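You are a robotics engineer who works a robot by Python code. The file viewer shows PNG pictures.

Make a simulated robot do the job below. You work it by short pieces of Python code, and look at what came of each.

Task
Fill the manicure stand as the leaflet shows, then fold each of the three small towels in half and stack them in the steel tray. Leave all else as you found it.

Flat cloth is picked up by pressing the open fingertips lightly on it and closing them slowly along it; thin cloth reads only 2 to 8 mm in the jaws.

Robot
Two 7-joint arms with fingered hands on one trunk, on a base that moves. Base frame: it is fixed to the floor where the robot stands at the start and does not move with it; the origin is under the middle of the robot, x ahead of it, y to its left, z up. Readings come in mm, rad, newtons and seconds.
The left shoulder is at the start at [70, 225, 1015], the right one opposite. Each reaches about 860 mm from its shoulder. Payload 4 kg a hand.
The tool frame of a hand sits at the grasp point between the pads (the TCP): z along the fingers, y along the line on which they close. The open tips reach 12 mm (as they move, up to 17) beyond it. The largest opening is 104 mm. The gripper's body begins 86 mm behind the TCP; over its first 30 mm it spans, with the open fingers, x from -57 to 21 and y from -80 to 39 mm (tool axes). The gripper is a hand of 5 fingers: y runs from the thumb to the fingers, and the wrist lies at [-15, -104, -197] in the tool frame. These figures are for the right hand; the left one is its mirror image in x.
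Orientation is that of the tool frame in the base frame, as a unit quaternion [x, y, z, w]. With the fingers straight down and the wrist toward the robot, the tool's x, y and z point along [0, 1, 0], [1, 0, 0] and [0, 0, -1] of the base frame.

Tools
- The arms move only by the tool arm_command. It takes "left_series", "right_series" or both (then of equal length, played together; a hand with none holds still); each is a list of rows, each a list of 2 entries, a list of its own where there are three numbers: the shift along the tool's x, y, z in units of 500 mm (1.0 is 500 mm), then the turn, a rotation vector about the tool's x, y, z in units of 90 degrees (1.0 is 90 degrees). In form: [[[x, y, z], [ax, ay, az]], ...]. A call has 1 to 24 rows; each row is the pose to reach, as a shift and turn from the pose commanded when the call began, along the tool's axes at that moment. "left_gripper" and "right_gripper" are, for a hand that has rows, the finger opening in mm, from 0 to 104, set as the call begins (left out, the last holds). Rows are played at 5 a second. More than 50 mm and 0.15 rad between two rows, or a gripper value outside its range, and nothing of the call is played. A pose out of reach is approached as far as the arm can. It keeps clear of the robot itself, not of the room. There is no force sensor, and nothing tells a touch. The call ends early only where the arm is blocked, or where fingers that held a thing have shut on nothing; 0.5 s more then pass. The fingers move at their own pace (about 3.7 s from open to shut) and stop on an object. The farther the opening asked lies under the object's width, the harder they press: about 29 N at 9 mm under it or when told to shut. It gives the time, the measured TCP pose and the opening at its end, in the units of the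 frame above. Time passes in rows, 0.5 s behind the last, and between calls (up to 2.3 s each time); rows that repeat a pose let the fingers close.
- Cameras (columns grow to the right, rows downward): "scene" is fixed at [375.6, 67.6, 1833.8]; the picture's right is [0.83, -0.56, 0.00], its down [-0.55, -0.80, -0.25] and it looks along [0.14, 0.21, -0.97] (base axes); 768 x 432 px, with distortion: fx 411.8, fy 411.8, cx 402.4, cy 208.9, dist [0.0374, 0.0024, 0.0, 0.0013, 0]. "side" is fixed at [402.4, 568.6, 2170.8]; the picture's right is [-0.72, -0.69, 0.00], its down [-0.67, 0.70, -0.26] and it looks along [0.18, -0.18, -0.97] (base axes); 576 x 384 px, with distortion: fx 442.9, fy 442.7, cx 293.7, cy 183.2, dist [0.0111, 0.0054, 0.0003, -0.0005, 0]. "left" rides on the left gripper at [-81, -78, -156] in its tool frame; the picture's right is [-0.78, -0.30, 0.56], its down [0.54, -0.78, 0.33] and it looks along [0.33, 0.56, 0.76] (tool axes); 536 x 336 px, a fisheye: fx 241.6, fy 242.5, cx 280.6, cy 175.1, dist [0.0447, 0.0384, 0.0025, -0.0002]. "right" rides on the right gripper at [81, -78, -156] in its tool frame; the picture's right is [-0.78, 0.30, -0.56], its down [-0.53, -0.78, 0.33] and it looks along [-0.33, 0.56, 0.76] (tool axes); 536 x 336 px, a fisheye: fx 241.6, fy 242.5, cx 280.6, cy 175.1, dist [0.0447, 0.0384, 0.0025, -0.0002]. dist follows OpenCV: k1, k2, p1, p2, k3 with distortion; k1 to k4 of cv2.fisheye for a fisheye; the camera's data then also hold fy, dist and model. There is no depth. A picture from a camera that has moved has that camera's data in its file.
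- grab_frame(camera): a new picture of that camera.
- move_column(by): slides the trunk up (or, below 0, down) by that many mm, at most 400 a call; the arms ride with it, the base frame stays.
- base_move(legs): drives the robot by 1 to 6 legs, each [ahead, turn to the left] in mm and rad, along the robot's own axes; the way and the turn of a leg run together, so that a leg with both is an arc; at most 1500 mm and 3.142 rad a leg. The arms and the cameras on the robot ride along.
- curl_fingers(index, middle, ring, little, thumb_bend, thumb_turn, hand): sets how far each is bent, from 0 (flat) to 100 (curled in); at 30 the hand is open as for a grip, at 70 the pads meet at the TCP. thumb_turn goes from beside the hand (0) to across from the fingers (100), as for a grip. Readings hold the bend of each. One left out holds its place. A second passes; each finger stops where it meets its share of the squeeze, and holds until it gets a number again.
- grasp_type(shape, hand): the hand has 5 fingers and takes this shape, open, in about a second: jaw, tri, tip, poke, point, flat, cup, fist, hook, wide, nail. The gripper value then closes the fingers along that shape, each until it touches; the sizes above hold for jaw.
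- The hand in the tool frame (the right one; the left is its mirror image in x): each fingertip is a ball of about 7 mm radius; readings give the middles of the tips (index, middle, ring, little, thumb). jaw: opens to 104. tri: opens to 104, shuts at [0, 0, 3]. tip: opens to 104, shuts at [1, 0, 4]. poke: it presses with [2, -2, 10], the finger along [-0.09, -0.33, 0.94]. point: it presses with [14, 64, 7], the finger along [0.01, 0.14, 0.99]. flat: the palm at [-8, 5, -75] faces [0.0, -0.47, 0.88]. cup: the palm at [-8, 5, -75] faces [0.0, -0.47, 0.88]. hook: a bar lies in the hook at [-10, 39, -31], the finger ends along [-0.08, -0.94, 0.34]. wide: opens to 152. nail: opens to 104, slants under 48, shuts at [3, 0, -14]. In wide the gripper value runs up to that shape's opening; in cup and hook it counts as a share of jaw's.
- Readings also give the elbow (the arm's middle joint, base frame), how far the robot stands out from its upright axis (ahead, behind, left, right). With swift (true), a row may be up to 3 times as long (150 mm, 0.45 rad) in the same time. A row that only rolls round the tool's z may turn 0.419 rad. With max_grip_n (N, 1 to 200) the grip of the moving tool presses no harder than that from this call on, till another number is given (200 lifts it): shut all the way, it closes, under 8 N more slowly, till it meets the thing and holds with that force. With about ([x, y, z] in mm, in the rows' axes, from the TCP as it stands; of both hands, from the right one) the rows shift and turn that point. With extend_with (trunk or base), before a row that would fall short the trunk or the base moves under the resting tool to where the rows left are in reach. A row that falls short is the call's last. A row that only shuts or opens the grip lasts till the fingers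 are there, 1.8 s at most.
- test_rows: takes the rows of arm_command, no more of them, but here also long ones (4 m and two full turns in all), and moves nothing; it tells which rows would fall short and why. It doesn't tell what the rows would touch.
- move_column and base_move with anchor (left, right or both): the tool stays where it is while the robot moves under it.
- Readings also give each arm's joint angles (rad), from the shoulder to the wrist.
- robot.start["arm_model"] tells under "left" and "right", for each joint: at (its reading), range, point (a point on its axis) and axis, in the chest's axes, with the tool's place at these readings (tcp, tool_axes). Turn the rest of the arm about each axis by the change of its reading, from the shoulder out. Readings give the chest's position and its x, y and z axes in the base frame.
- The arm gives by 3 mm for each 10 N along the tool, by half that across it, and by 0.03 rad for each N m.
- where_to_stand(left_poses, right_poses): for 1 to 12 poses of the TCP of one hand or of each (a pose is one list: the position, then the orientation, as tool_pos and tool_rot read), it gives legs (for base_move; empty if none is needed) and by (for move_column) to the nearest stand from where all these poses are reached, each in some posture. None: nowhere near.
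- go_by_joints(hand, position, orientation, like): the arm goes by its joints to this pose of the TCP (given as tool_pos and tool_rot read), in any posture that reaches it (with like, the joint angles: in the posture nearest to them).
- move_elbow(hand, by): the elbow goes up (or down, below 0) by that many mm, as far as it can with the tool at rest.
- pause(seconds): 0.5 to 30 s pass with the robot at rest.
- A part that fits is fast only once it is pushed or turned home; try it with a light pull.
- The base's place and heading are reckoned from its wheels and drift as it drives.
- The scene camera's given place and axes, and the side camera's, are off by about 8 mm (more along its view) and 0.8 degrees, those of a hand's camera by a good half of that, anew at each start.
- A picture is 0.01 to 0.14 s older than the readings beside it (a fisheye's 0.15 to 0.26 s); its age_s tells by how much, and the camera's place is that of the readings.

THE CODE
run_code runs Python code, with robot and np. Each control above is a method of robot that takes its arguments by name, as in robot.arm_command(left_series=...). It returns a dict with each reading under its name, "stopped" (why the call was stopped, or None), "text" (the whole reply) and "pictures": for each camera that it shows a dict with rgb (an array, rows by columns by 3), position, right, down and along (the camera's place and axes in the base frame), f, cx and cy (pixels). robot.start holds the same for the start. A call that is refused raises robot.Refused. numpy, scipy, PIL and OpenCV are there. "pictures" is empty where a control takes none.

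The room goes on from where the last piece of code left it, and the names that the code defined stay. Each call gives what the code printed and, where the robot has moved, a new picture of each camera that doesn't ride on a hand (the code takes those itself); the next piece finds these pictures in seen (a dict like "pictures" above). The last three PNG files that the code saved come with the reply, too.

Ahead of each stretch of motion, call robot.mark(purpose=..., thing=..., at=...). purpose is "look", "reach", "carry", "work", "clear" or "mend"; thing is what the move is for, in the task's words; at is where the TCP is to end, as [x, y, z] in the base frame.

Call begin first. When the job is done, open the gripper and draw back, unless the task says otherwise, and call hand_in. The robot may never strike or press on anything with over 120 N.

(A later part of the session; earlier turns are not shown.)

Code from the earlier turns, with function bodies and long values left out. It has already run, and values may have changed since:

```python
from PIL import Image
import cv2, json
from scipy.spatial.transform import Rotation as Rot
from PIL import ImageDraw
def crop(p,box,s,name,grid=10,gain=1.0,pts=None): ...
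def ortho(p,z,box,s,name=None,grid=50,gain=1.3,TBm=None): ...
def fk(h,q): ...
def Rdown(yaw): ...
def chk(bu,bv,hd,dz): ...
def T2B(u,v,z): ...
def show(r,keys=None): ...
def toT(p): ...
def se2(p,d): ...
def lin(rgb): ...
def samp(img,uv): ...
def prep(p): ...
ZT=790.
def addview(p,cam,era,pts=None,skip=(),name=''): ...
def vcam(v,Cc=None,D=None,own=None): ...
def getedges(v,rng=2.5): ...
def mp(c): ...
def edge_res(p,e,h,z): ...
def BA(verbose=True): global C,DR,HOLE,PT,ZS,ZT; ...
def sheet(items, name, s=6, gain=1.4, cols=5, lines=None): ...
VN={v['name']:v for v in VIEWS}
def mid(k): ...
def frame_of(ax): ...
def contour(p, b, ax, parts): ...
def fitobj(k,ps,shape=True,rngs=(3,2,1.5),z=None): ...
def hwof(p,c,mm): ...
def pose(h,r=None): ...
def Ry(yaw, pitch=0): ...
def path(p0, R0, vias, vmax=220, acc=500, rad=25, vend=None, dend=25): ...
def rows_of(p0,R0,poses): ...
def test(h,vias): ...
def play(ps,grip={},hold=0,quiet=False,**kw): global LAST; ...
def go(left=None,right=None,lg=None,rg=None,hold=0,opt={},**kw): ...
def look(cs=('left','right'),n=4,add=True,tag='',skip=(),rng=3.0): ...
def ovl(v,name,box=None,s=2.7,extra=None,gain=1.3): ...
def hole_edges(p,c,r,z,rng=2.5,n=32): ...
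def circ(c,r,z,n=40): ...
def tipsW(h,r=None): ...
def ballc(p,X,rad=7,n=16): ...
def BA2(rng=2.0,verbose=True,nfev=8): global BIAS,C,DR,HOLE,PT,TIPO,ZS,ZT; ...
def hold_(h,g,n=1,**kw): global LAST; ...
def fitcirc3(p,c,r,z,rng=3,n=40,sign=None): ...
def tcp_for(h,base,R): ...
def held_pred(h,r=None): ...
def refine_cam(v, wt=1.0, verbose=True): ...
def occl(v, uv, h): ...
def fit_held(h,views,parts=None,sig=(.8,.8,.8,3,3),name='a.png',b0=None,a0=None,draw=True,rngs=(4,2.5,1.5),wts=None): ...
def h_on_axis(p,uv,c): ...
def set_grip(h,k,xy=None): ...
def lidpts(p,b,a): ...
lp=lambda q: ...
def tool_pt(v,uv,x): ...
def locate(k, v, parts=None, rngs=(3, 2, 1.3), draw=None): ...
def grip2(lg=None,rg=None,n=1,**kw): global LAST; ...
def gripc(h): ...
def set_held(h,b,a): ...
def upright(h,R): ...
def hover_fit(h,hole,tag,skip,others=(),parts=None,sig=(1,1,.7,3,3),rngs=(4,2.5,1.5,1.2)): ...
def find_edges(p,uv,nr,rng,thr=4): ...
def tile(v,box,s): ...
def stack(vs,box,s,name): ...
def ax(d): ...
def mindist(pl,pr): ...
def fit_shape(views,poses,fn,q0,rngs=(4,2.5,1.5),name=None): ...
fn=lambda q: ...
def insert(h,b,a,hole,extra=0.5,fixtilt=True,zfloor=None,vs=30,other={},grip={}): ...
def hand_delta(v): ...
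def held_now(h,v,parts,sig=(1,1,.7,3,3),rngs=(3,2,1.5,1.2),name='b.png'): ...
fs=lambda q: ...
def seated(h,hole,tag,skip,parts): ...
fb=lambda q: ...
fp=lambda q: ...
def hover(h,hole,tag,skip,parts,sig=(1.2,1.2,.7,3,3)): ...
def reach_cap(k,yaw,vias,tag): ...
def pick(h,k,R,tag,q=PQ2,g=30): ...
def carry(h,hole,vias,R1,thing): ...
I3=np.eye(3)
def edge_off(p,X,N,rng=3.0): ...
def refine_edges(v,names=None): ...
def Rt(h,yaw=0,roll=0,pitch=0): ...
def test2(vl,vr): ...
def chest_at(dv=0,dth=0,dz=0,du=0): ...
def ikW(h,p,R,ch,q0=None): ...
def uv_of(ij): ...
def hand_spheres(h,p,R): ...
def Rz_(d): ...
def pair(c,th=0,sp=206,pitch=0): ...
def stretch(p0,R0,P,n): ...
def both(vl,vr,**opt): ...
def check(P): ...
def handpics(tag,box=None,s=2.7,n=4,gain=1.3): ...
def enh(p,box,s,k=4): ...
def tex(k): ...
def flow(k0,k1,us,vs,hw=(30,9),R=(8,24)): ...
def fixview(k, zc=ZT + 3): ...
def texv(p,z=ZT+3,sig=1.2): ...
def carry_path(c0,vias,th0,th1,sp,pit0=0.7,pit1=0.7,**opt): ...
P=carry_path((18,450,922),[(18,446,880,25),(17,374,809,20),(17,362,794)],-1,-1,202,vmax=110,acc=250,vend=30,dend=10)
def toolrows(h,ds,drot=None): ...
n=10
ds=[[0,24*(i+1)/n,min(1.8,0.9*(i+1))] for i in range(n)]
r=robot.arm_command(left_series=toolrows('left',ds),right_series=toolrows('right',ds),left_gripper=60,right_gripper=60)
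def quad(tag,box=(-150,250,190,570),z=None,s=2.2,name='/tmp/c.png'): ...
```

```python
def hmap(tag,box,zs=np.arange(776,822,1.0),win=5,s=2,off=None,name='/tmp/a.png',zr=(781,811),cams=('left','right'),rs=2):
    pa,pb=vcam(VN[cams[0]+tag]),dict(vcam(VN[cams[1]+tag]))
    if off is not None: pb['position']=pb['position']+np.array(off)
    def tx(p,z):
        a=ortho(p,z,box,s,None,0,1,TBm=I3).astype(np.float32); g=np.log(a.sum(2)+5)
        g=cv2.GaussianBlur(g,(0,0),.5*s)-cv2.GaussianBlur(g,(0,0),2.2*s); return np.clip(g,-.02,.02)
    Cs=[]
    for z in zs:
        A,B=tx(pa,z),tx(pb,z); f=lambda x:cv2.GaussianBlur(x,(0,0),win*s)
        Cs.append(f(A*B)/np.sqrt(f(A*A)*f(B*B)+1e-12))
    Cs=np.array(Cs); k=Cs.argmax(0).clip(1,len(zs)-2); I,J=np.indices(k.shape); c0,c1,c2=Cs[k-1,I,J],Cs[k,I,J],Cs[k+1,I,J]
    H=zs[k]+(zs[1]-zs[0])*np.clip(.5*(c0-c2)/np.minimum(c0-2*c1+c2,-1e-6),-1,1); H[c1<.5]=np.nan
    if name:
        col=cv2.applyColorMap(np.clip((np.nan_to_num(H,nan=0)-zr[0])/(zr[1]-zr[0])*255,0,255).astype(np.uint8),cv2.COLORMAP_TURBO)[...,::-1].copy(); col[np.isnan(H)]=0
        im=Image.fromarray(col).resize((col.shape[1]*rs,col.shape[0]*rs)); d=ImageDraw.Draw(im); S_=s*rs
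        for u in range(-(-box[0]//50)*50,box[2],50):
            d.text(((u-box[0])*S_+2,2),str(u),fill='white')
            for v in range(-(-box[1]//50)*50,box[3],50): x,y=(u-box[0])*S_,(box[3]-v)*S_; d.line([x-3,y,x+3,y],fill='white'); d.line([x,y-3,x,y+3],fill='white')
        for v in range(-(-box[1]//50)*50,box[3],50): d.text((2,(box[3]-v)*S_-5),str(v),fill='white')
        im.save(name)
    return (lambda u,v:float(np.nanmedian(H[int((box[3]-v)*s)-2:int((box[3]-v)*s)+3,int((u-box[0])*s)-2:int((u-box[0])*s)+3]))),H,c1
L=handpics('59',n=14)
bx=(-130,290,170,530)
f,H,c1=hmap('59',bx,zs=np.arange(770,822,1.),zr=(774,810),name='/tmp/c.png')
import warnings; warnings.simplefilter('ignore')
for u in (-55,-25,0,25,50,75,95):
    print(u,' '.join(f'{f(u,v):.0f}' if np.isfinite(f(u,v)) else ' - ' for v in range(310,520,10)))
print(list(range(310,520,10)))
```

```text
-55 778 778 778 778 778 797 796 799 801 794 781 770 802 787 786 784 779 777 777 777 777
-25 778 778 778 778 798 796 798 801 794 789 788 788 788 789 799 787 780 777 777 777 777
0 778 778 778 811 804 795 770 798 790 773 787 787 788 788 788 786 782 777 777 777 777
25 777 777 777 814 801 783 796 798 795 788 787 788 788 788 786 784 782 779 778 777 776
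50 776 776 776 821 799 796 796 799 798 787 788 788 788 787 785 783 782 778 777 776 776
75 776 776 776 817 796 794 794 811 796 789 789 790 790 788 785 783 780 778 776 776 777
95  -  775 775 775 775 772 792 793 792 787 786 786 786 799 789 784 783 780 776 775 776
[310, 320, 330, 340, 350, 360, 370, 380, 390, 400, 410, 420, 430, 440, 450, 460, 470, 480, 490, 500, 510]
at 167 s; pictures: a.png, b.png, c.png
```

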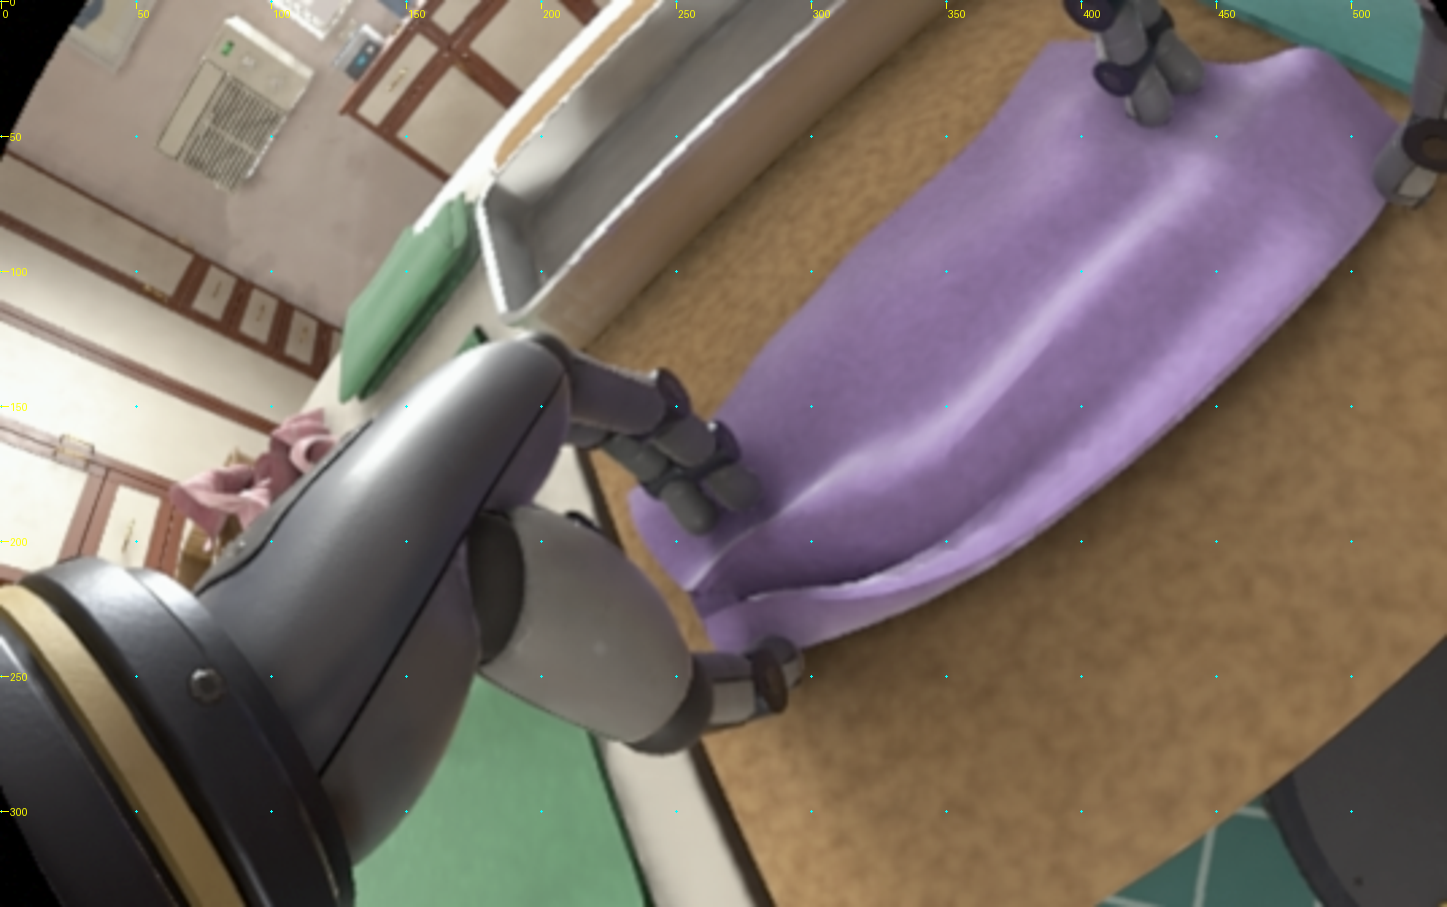

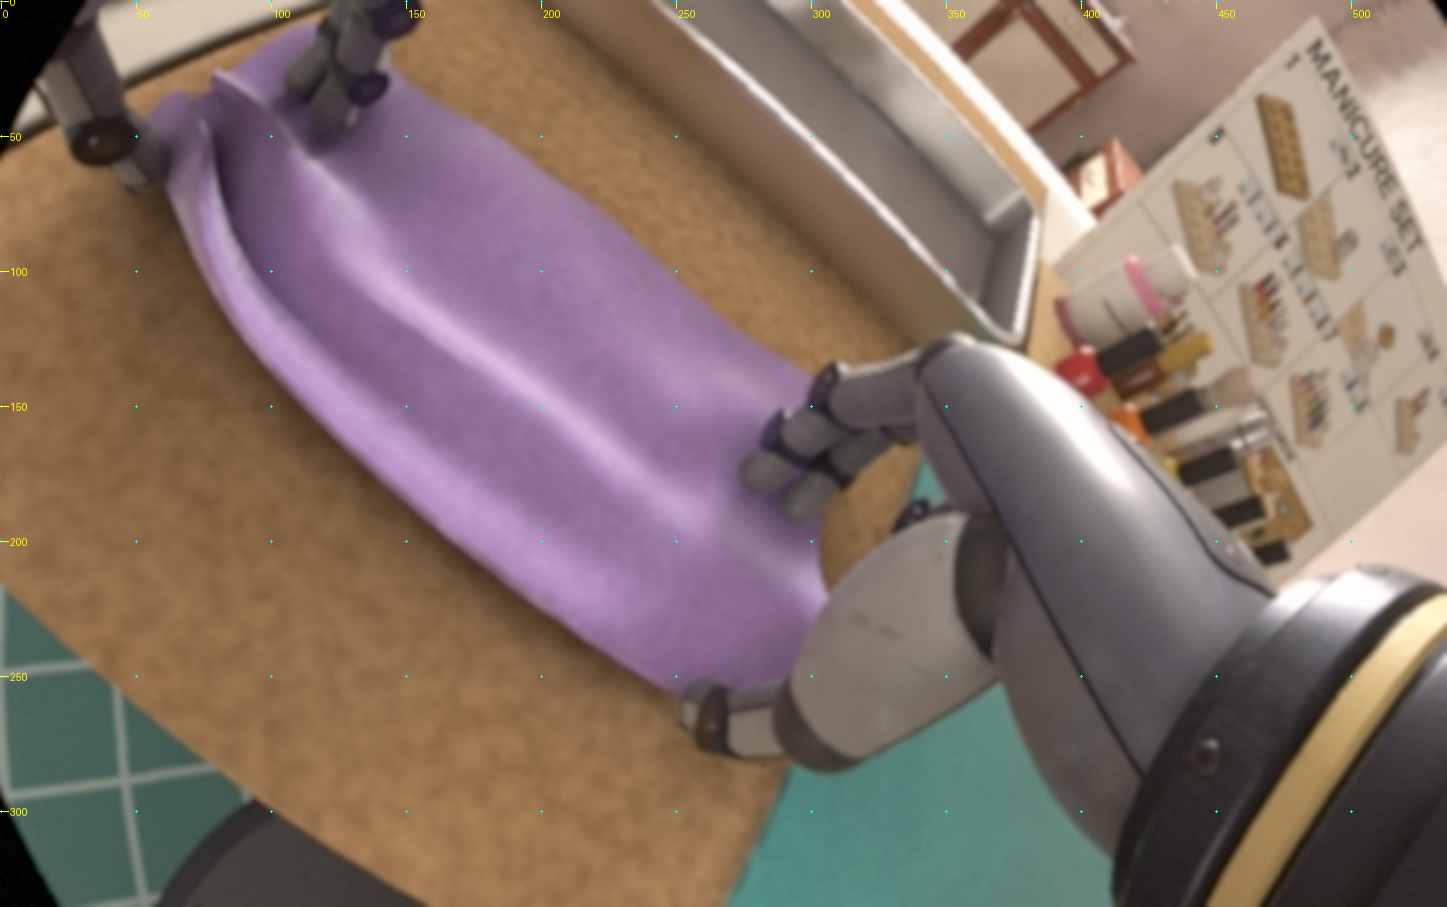

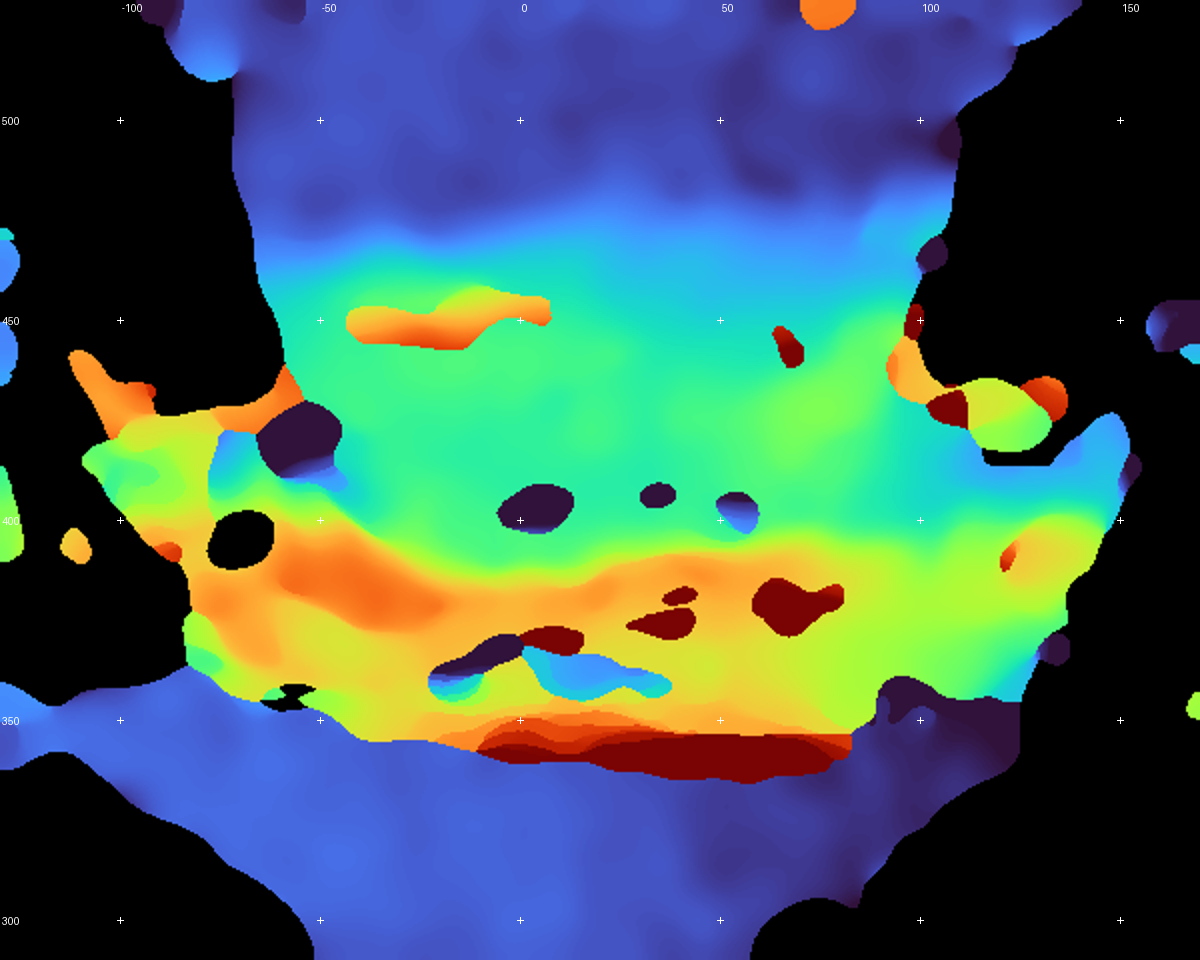

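```python
n=13
def stroke(dv,dz0,dz1,t0,t1):
    t=np.arange(1,n+1)/n
    return [[0,dv*x,np.interp(x,[0,.12,t0,t1,1],[0,dz0,dz0,dz1,dz1])] for x in t]
robot.mark(purpose='mend',thing='purple towel',at=T2B(120,410,795))
r=robot.arm_command(left_series=toolrows('left',stroke(42,-1.2,-3.4,.4,.7)),right_series=toolrows('right',stroke(25,-.7,-2.7,.35,.7)),left_gripper=104,right_gripper=104); LAST=r; show(r)
print(r['left_fingertips'],r['right_fingertips'])
L=handpics('60',n=10); quad('60')
```

```text
t 170.0 stopped None
left [-83.9 428.6 793.9] yaw -9.2 z-axis [0.001, 0.021, -1.0] w 100.8 tri q [0.7, 1.335, -1.808, 1.939, -0.391, -0.532, 1.817]
right [119.5 408.  794.3] yaw 7.4 z-axis [0.003, 0.02, -1.0] w 101.1 tri q [0.394, -0.051, -1.527, 1.518, -0.265, -1.491, 1.428]
chest [ 272.3   85.9 1305.7] [0.0055, -0.0012, 1.0] [270.0, -84.4, 0.962] [-799.0, 141.0]
[[-9.1, 58.7, 1.9], [10.3, 57.8, 4.2], [24.1, -6.5, -55.5], [36.0, -7.9, -62.4], [-0.1, -61.0, 0.6]] [[8.4, 58.3, 3.7], [-8.2, 60.8, 4.5], [-24.7, -6.4, -55.0], [-37.0, -7.8, -61.5], [0.2, -58.8, 1.3]]
at 170 s; pictures: scene, side, a.png, b.png, c.png
```

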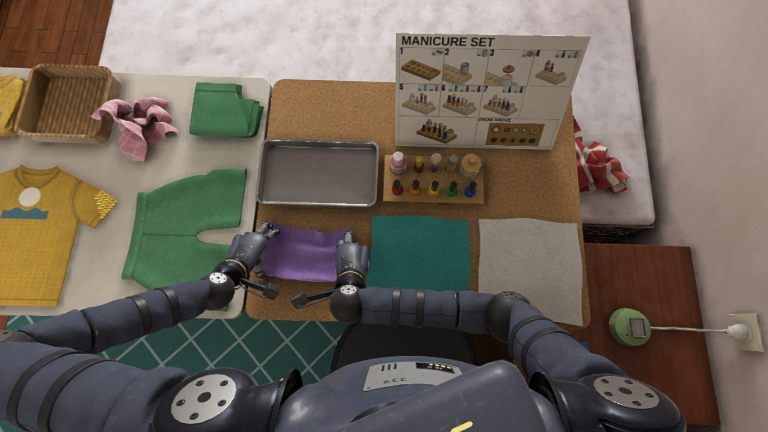

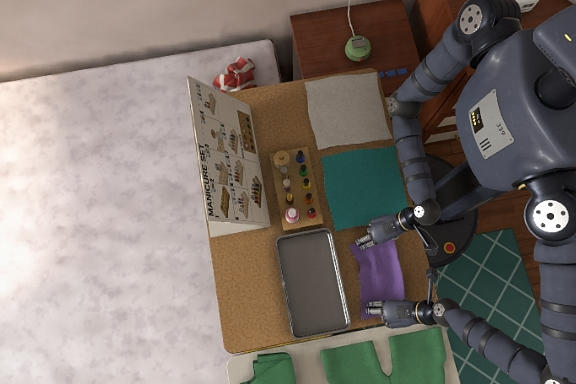

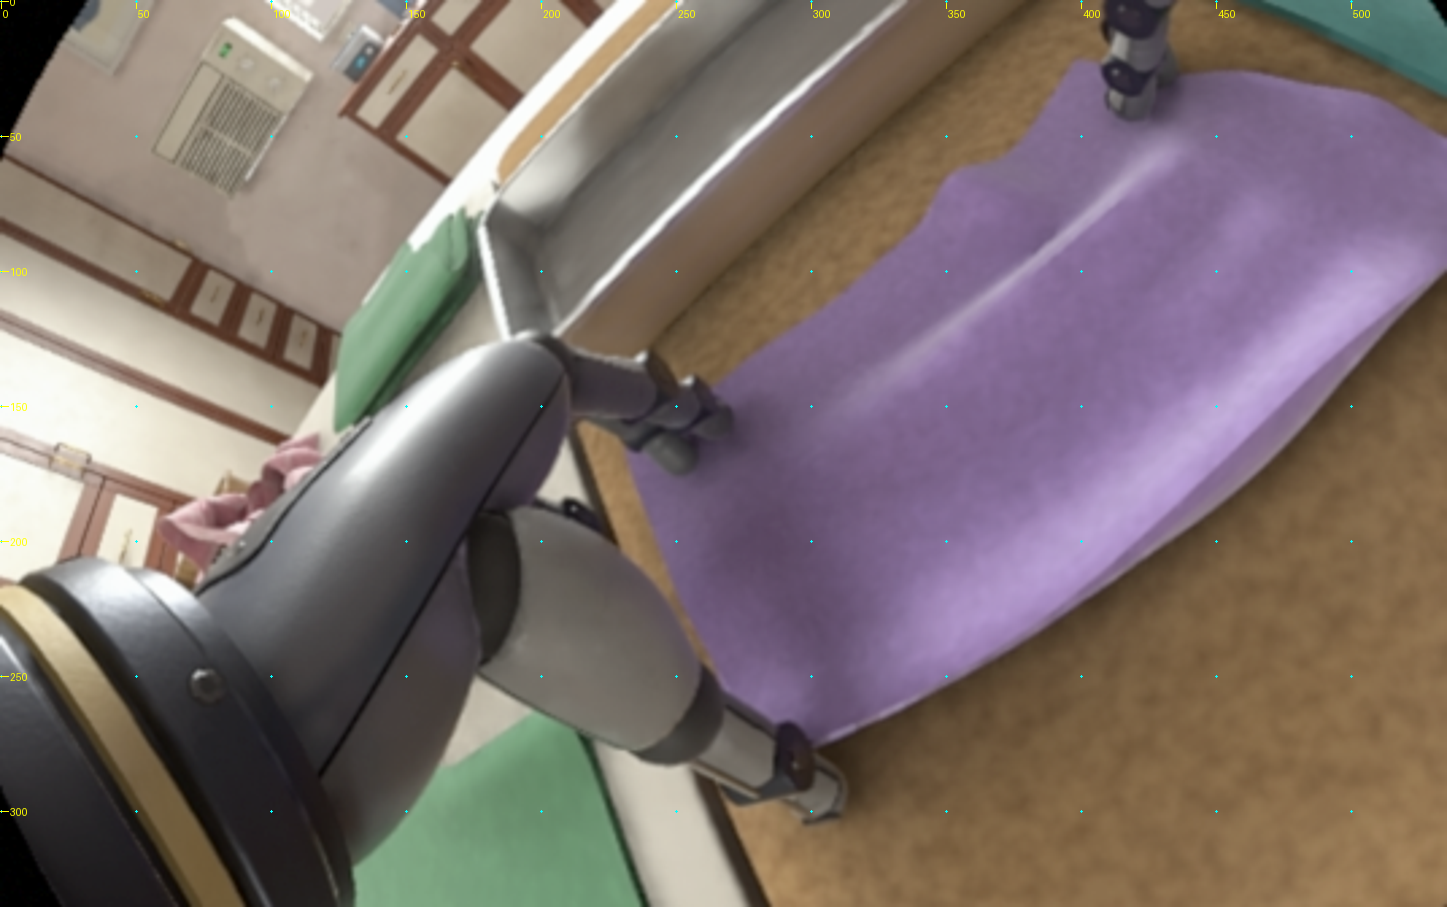

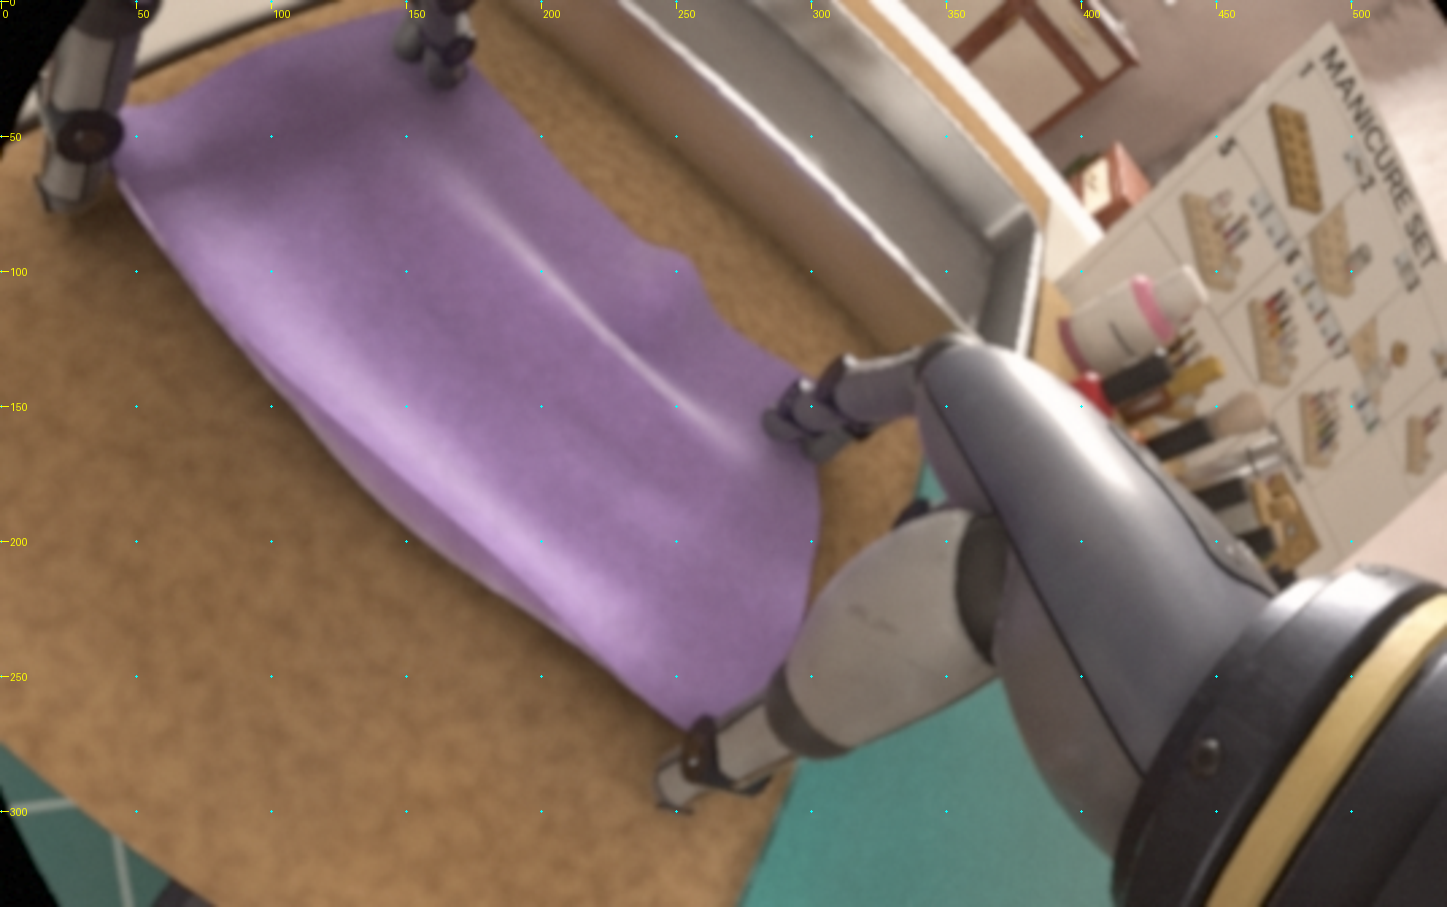

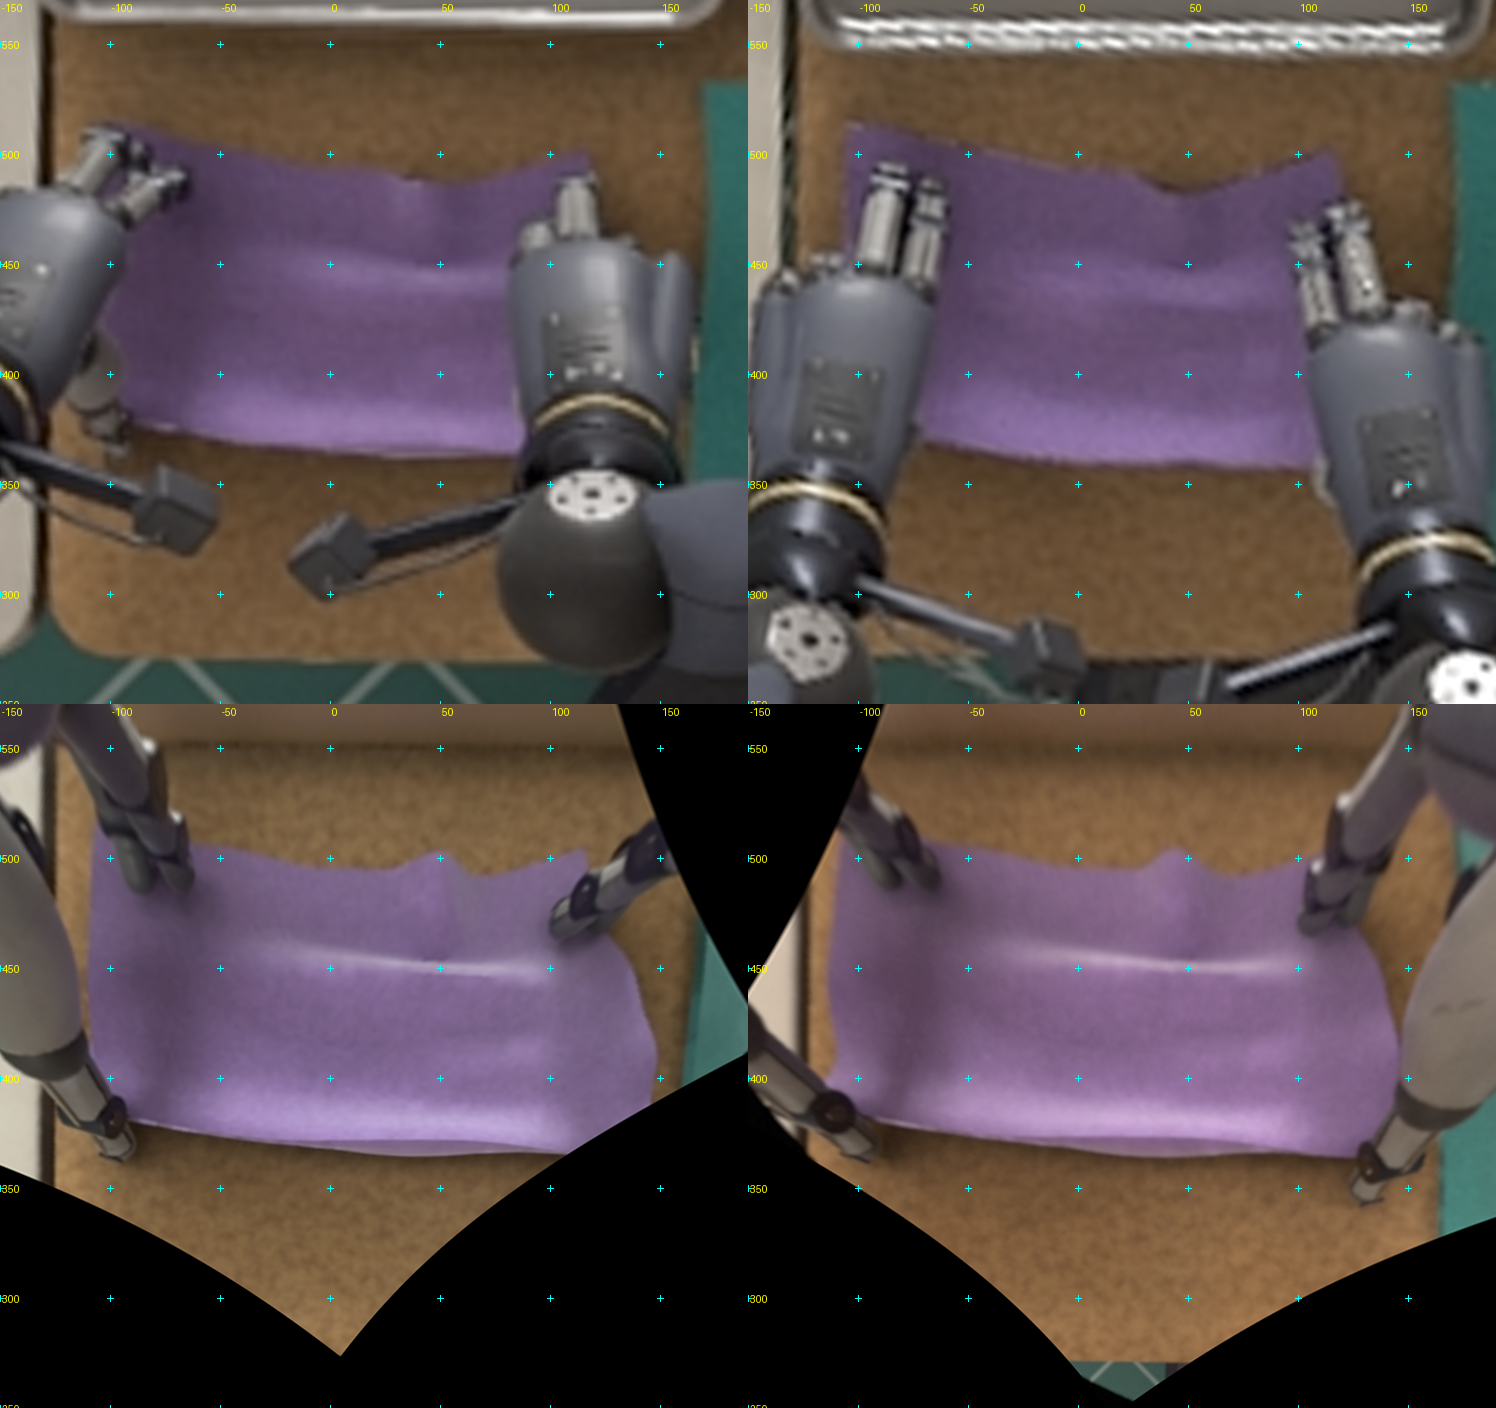

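```python
bx=(-130,320,170,540)
f,H,c1=hmap('60',bx,zs=np.arange(770,812,1.),zr=(774,806),name='/tmp/c.png',win=4)
vs_=range(350,530,10)
print('v  ',' '.join(map(str,vs_)))
for u in (-100,-85,-70,-55,-25,0,25,50,75,95,110,125):
    print(u,' '.join(f'{f(u,v):.0f}' if np.isfinite(f(u,v)) else ' - ' for v in vs_))
```

```text
v   350 360 370 380 390 400 410 420 430 440 450 460 470 480 490 500 510 520
-100  -  783 802  -   -  779 788 790 803  -  792 788  -  787 787  -   -   - 
-85 779 778 777 776 795 791 791 791 791 792 790 790 786 787 793  -  809 804
-70 778 779 779 782 796 791 791  -  789 789 788  -   -  797 794  -   -   - 
-55 779 778 779 796 795 792 790 789 789 788 789 788 787 785 788 783 779 777
-25 777 778 795 795 792 789 788 788 790 792 791 786 784 783 783 781 777 777
0 777 777 801 795 790 788 787 788 790 808 796 785 772 797 783 779 777 777
25 777 777 798 790 788 787 787 789 807 804 792 783 770 784 786 781 778 777
50 776 777 792 792 788 790 790 789 795 796 791 788 791 792 793 783 774 777
75 775 775 785 780 789 791 790 790 793 794 790 784 782 782 782 778 776 775
95  -  774 785 770 789 788 788 788 790 793 787 784 784 782 781 780 778 776
110  -   -  778 789 788 788 788 787 787 788 785 808 774  -   -  798  -  774
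125  -   -   -  772 788 790 790 788 787 787 787 784 807  -   -   -   -   -
at 170 s; pictures: c.png
```

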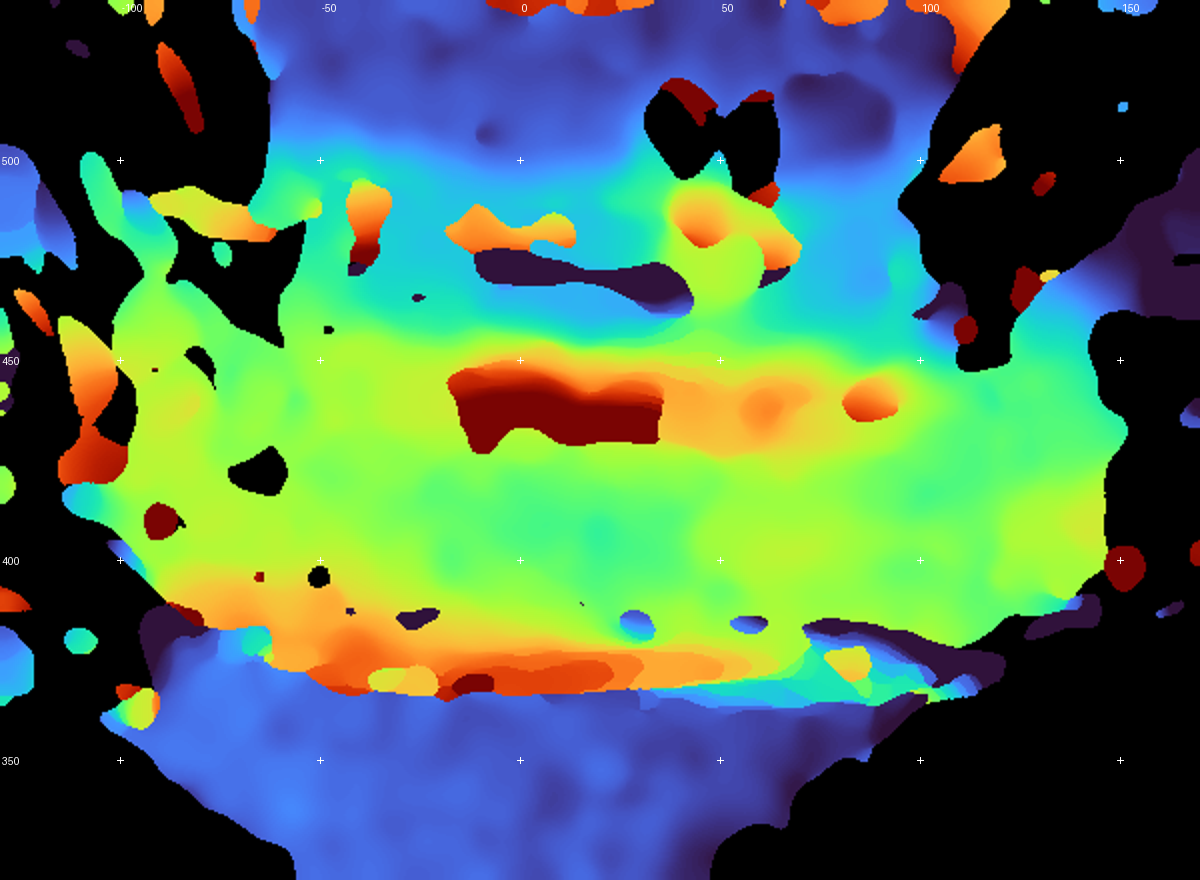

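```python
def tipspose(h,thumb,fing,z,pitch=0.7):
    t,f_=np.array(thumb,float),np.array(fing,float); d=f_-t; yaw=np.degrees(np.arctan2(-d[0],d[1]))
    R=Rot.from_rotvec([np.radians(pitch),0,0]).as_matrix()@Ry(yaw)
    return np.r_[(t+f_)/2,z],R,np.linalg.norm(d)-14.5
gl=tipspose('left',(-95,415),(-86.5,494),793.8,-0.7); gr=tipspose('right',(121.5,405),(103.5,483),793.8,-0.7)
print(gl[2],gr[2])
P={}
for h,g in (('left',gl),('right',gr)):
    p0,R0=pose(h)
    P[h]=path(p0,R0,[(p0+[0,0,27],R0,14),(g[0]+[0,0,27],g[1],14),(g[0],g[1])],vmax=70,acc=250,vend=25,dend=8)
n=max(map(len,P.values())); P={h:stretch(*pose(h),P[h],n) for h in P}
check(P)
robot.mark(purpose='mend',thing='purple towel',at=T2B(*gr[0]))
r=play(P,{'left':65,'right':65})
L=handpics('61',n=8)
```

```text
64.95596264598397 65.549984384758
n 9 gap [25, 25, 25, 27, 29, 29, 29, 29, 29]
left max step 11.3 0.021
right max step 13.1 0.029
['every row is in reach']
rows 9 t 172.4 stopped None chest [ 273.1   85.5 1304.5]
left [-91.3 455.8 795.6] err [-0.6  1.3  1.8] rot err deg [-0.44, 0.29, -0.09] w 62.6 tips [[-8.8, 38.8, 3.9], [8.1, 38.6, 4.8], [0.5, -40.6, 2.3]] q [0.78, 1.31, -1.8, 1.89, -0.14, -0.52, 1.66]
right [112.4 444.4 795.5] err [-0.1  0.4  1.7] rot err deg [-0.48, 0.1, 0.02] w 65.1 tips [[9.9, 39.8, 4.3], [-9.1, 40.1, 3.2], [-2.3, -42.3, 2.0]] q [0.53, -0.04, -1.53, 1.47, -0.08, -1.38, 1.36]
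["left joints allow a turn about the tool's z of: [5.236, -2.443]", "right joints allow a turn about the tool's z of: [0.175, -1.396]"]
at 172 s; pictures: scene, side, a.png, b.png
```

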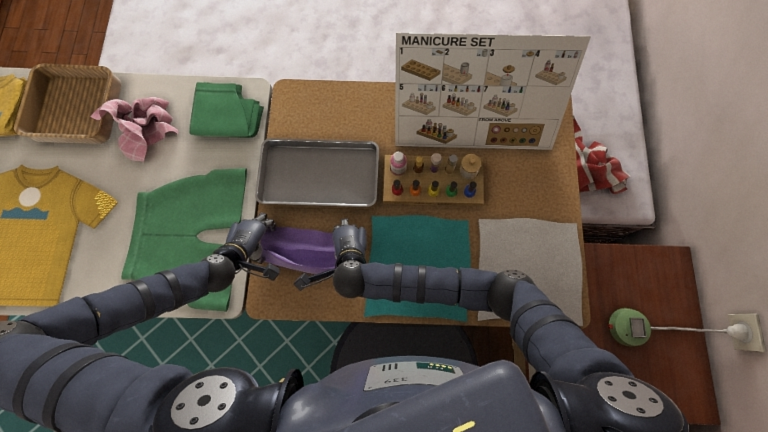

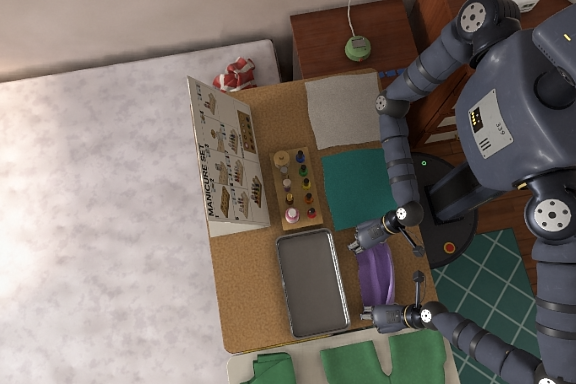

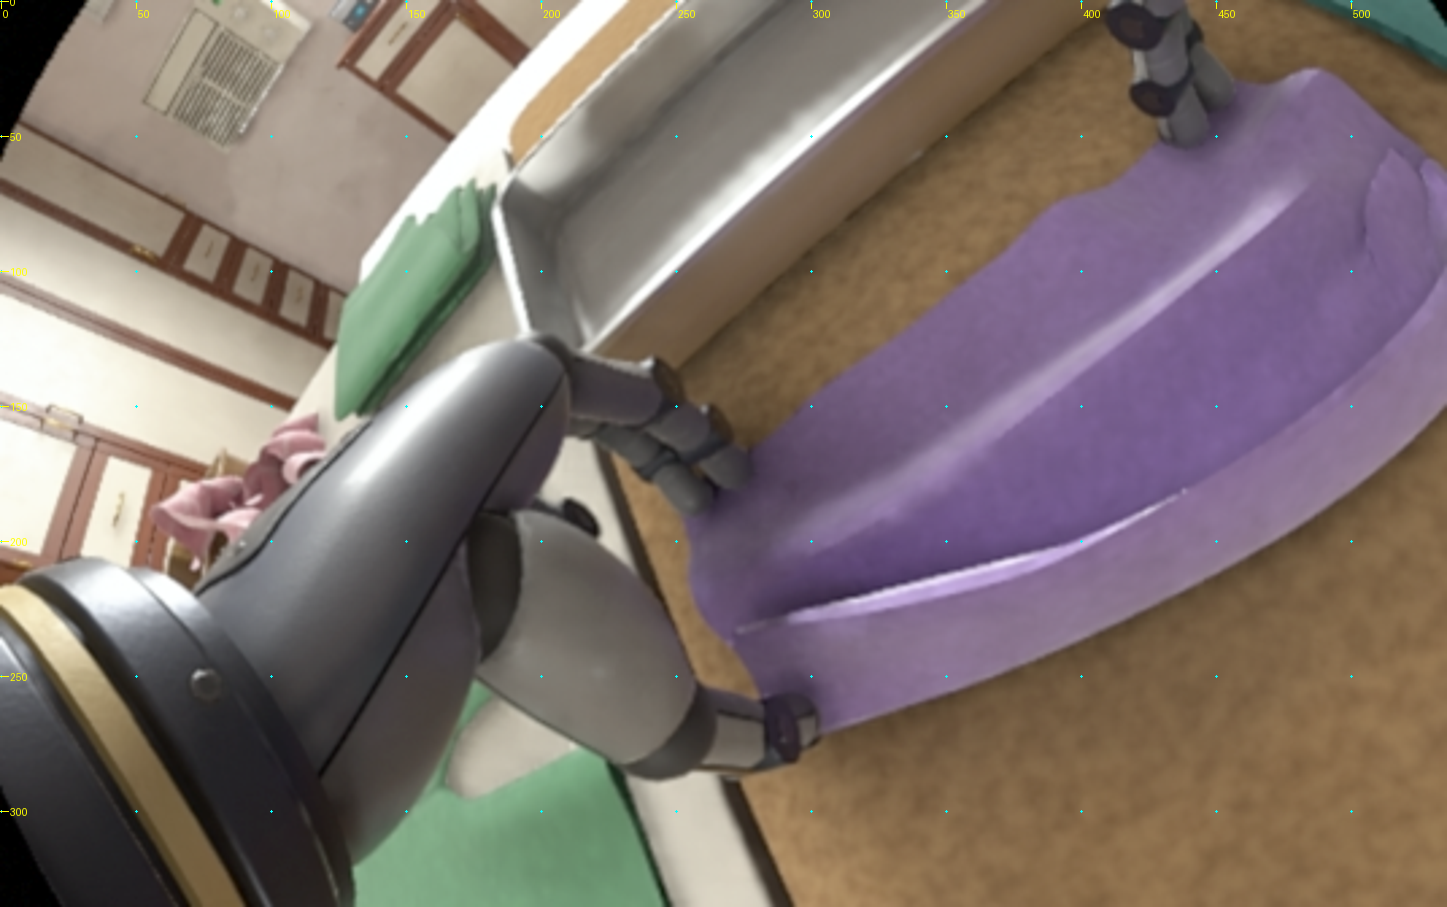

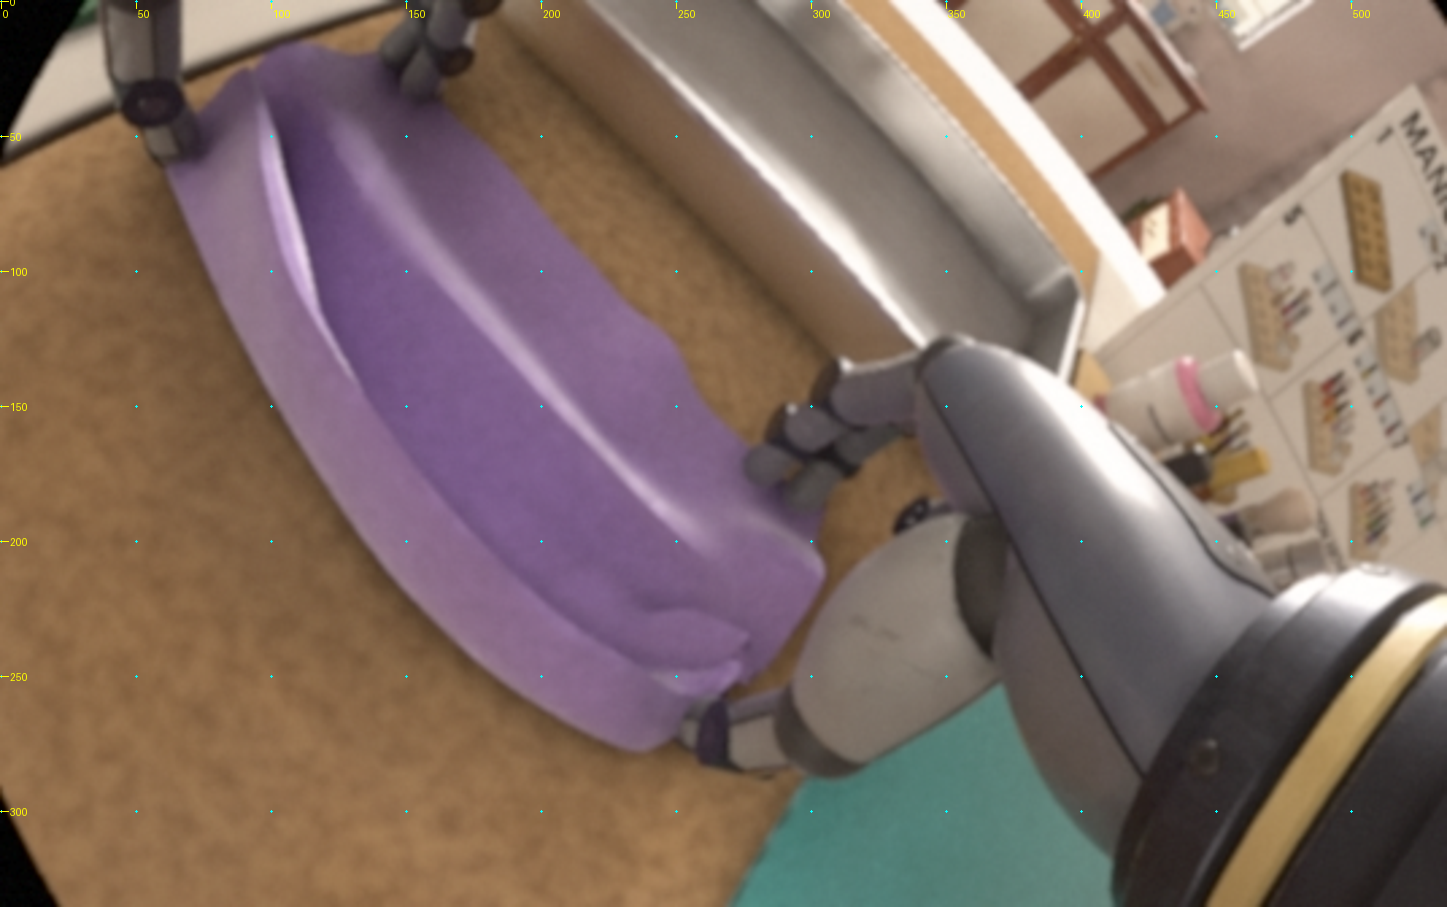

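```python
L=handpics('61',n=14); quad('61',box=(-150,330,170,570),s=2.4,name='/tmp/d.png')
bx=(-130,340,170,540)
f,H,c1=hmap('61',bx,zs=np.arange(770,825,1.),zr=(774,820),name='/tmp/c.png',win=4)
vs_=range(370,520,10)
print('v  ',' '.join(map(str,vs_)))
for u in (-100,-85,-70,-55,-25,0,25,50,75,95,110,125):
    print(u,' '.join(f'{f(u,v):.0f}' if np.isfinite(f(u,v)) else ' - ' for v in vs_))
pl,pr=VN['left61']['raw'],VN['right61']['raw']
ims=[crop(pl,(416,0,536,120),6,'/tmp/x.png',grid=0,gain=1.2),crop(pr,(210,160,330,290),5.5,'/tmp/x.png',grid=0,gain=1.2),crop(pr,(40,0,190,110),5,'/tmp/x.png',grid=0,gain=1.2),crop(pl,(230,150,350,290),5,'/tmp/x.png',grid=0,gain=1.2)]
S=Image.new('RGB',(1500,1440))
for i,im in enumerate(ims): S.paste(im,((i%2)*760,(i//2)*730))
S.save('/tmp/x.png')
```

```text
v   370 380 390 400 410 420 430 440 450 460 470 480 490 500 510
-100 779 780 780 779 822 823 795  -   -  773 808 788 777 792  - 
-85 779 779 779 779 776 793 794 796 786 782 773 817 786 793  - 
-70 779 779 779 779 786  -  807 797 799 787 770 770 784 782 778
-55 779 779 779 779 773 811 803 806 800 791 770 770 783 792 779
-25 778 778 778 770 808 797 824 813 799 784 783 783 783 781 777
0 778 777 777 816 801 789 791 803 797 784 784 784 783 778 778
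25 777 778 771 815  -  789 820 805 793 784 784 784 785 780 778
50 777 777 775 818  -  788 798 805 794 787 789 790 787 781 778
75  -   -  774  -  787 786 808 801 798 783 782 782 781 778 776
95  -   -   -  815  -  791 794 796 793 790 782 810 809  -   - 
110  -   -   -   -  786 790 793 792 794  -  784 781 808  -   - 
125  -   -   -   -   -   -   -   -  790 795 792 775 770  -   -
at 172 s; pictures: d.png, c.png, x.png
```

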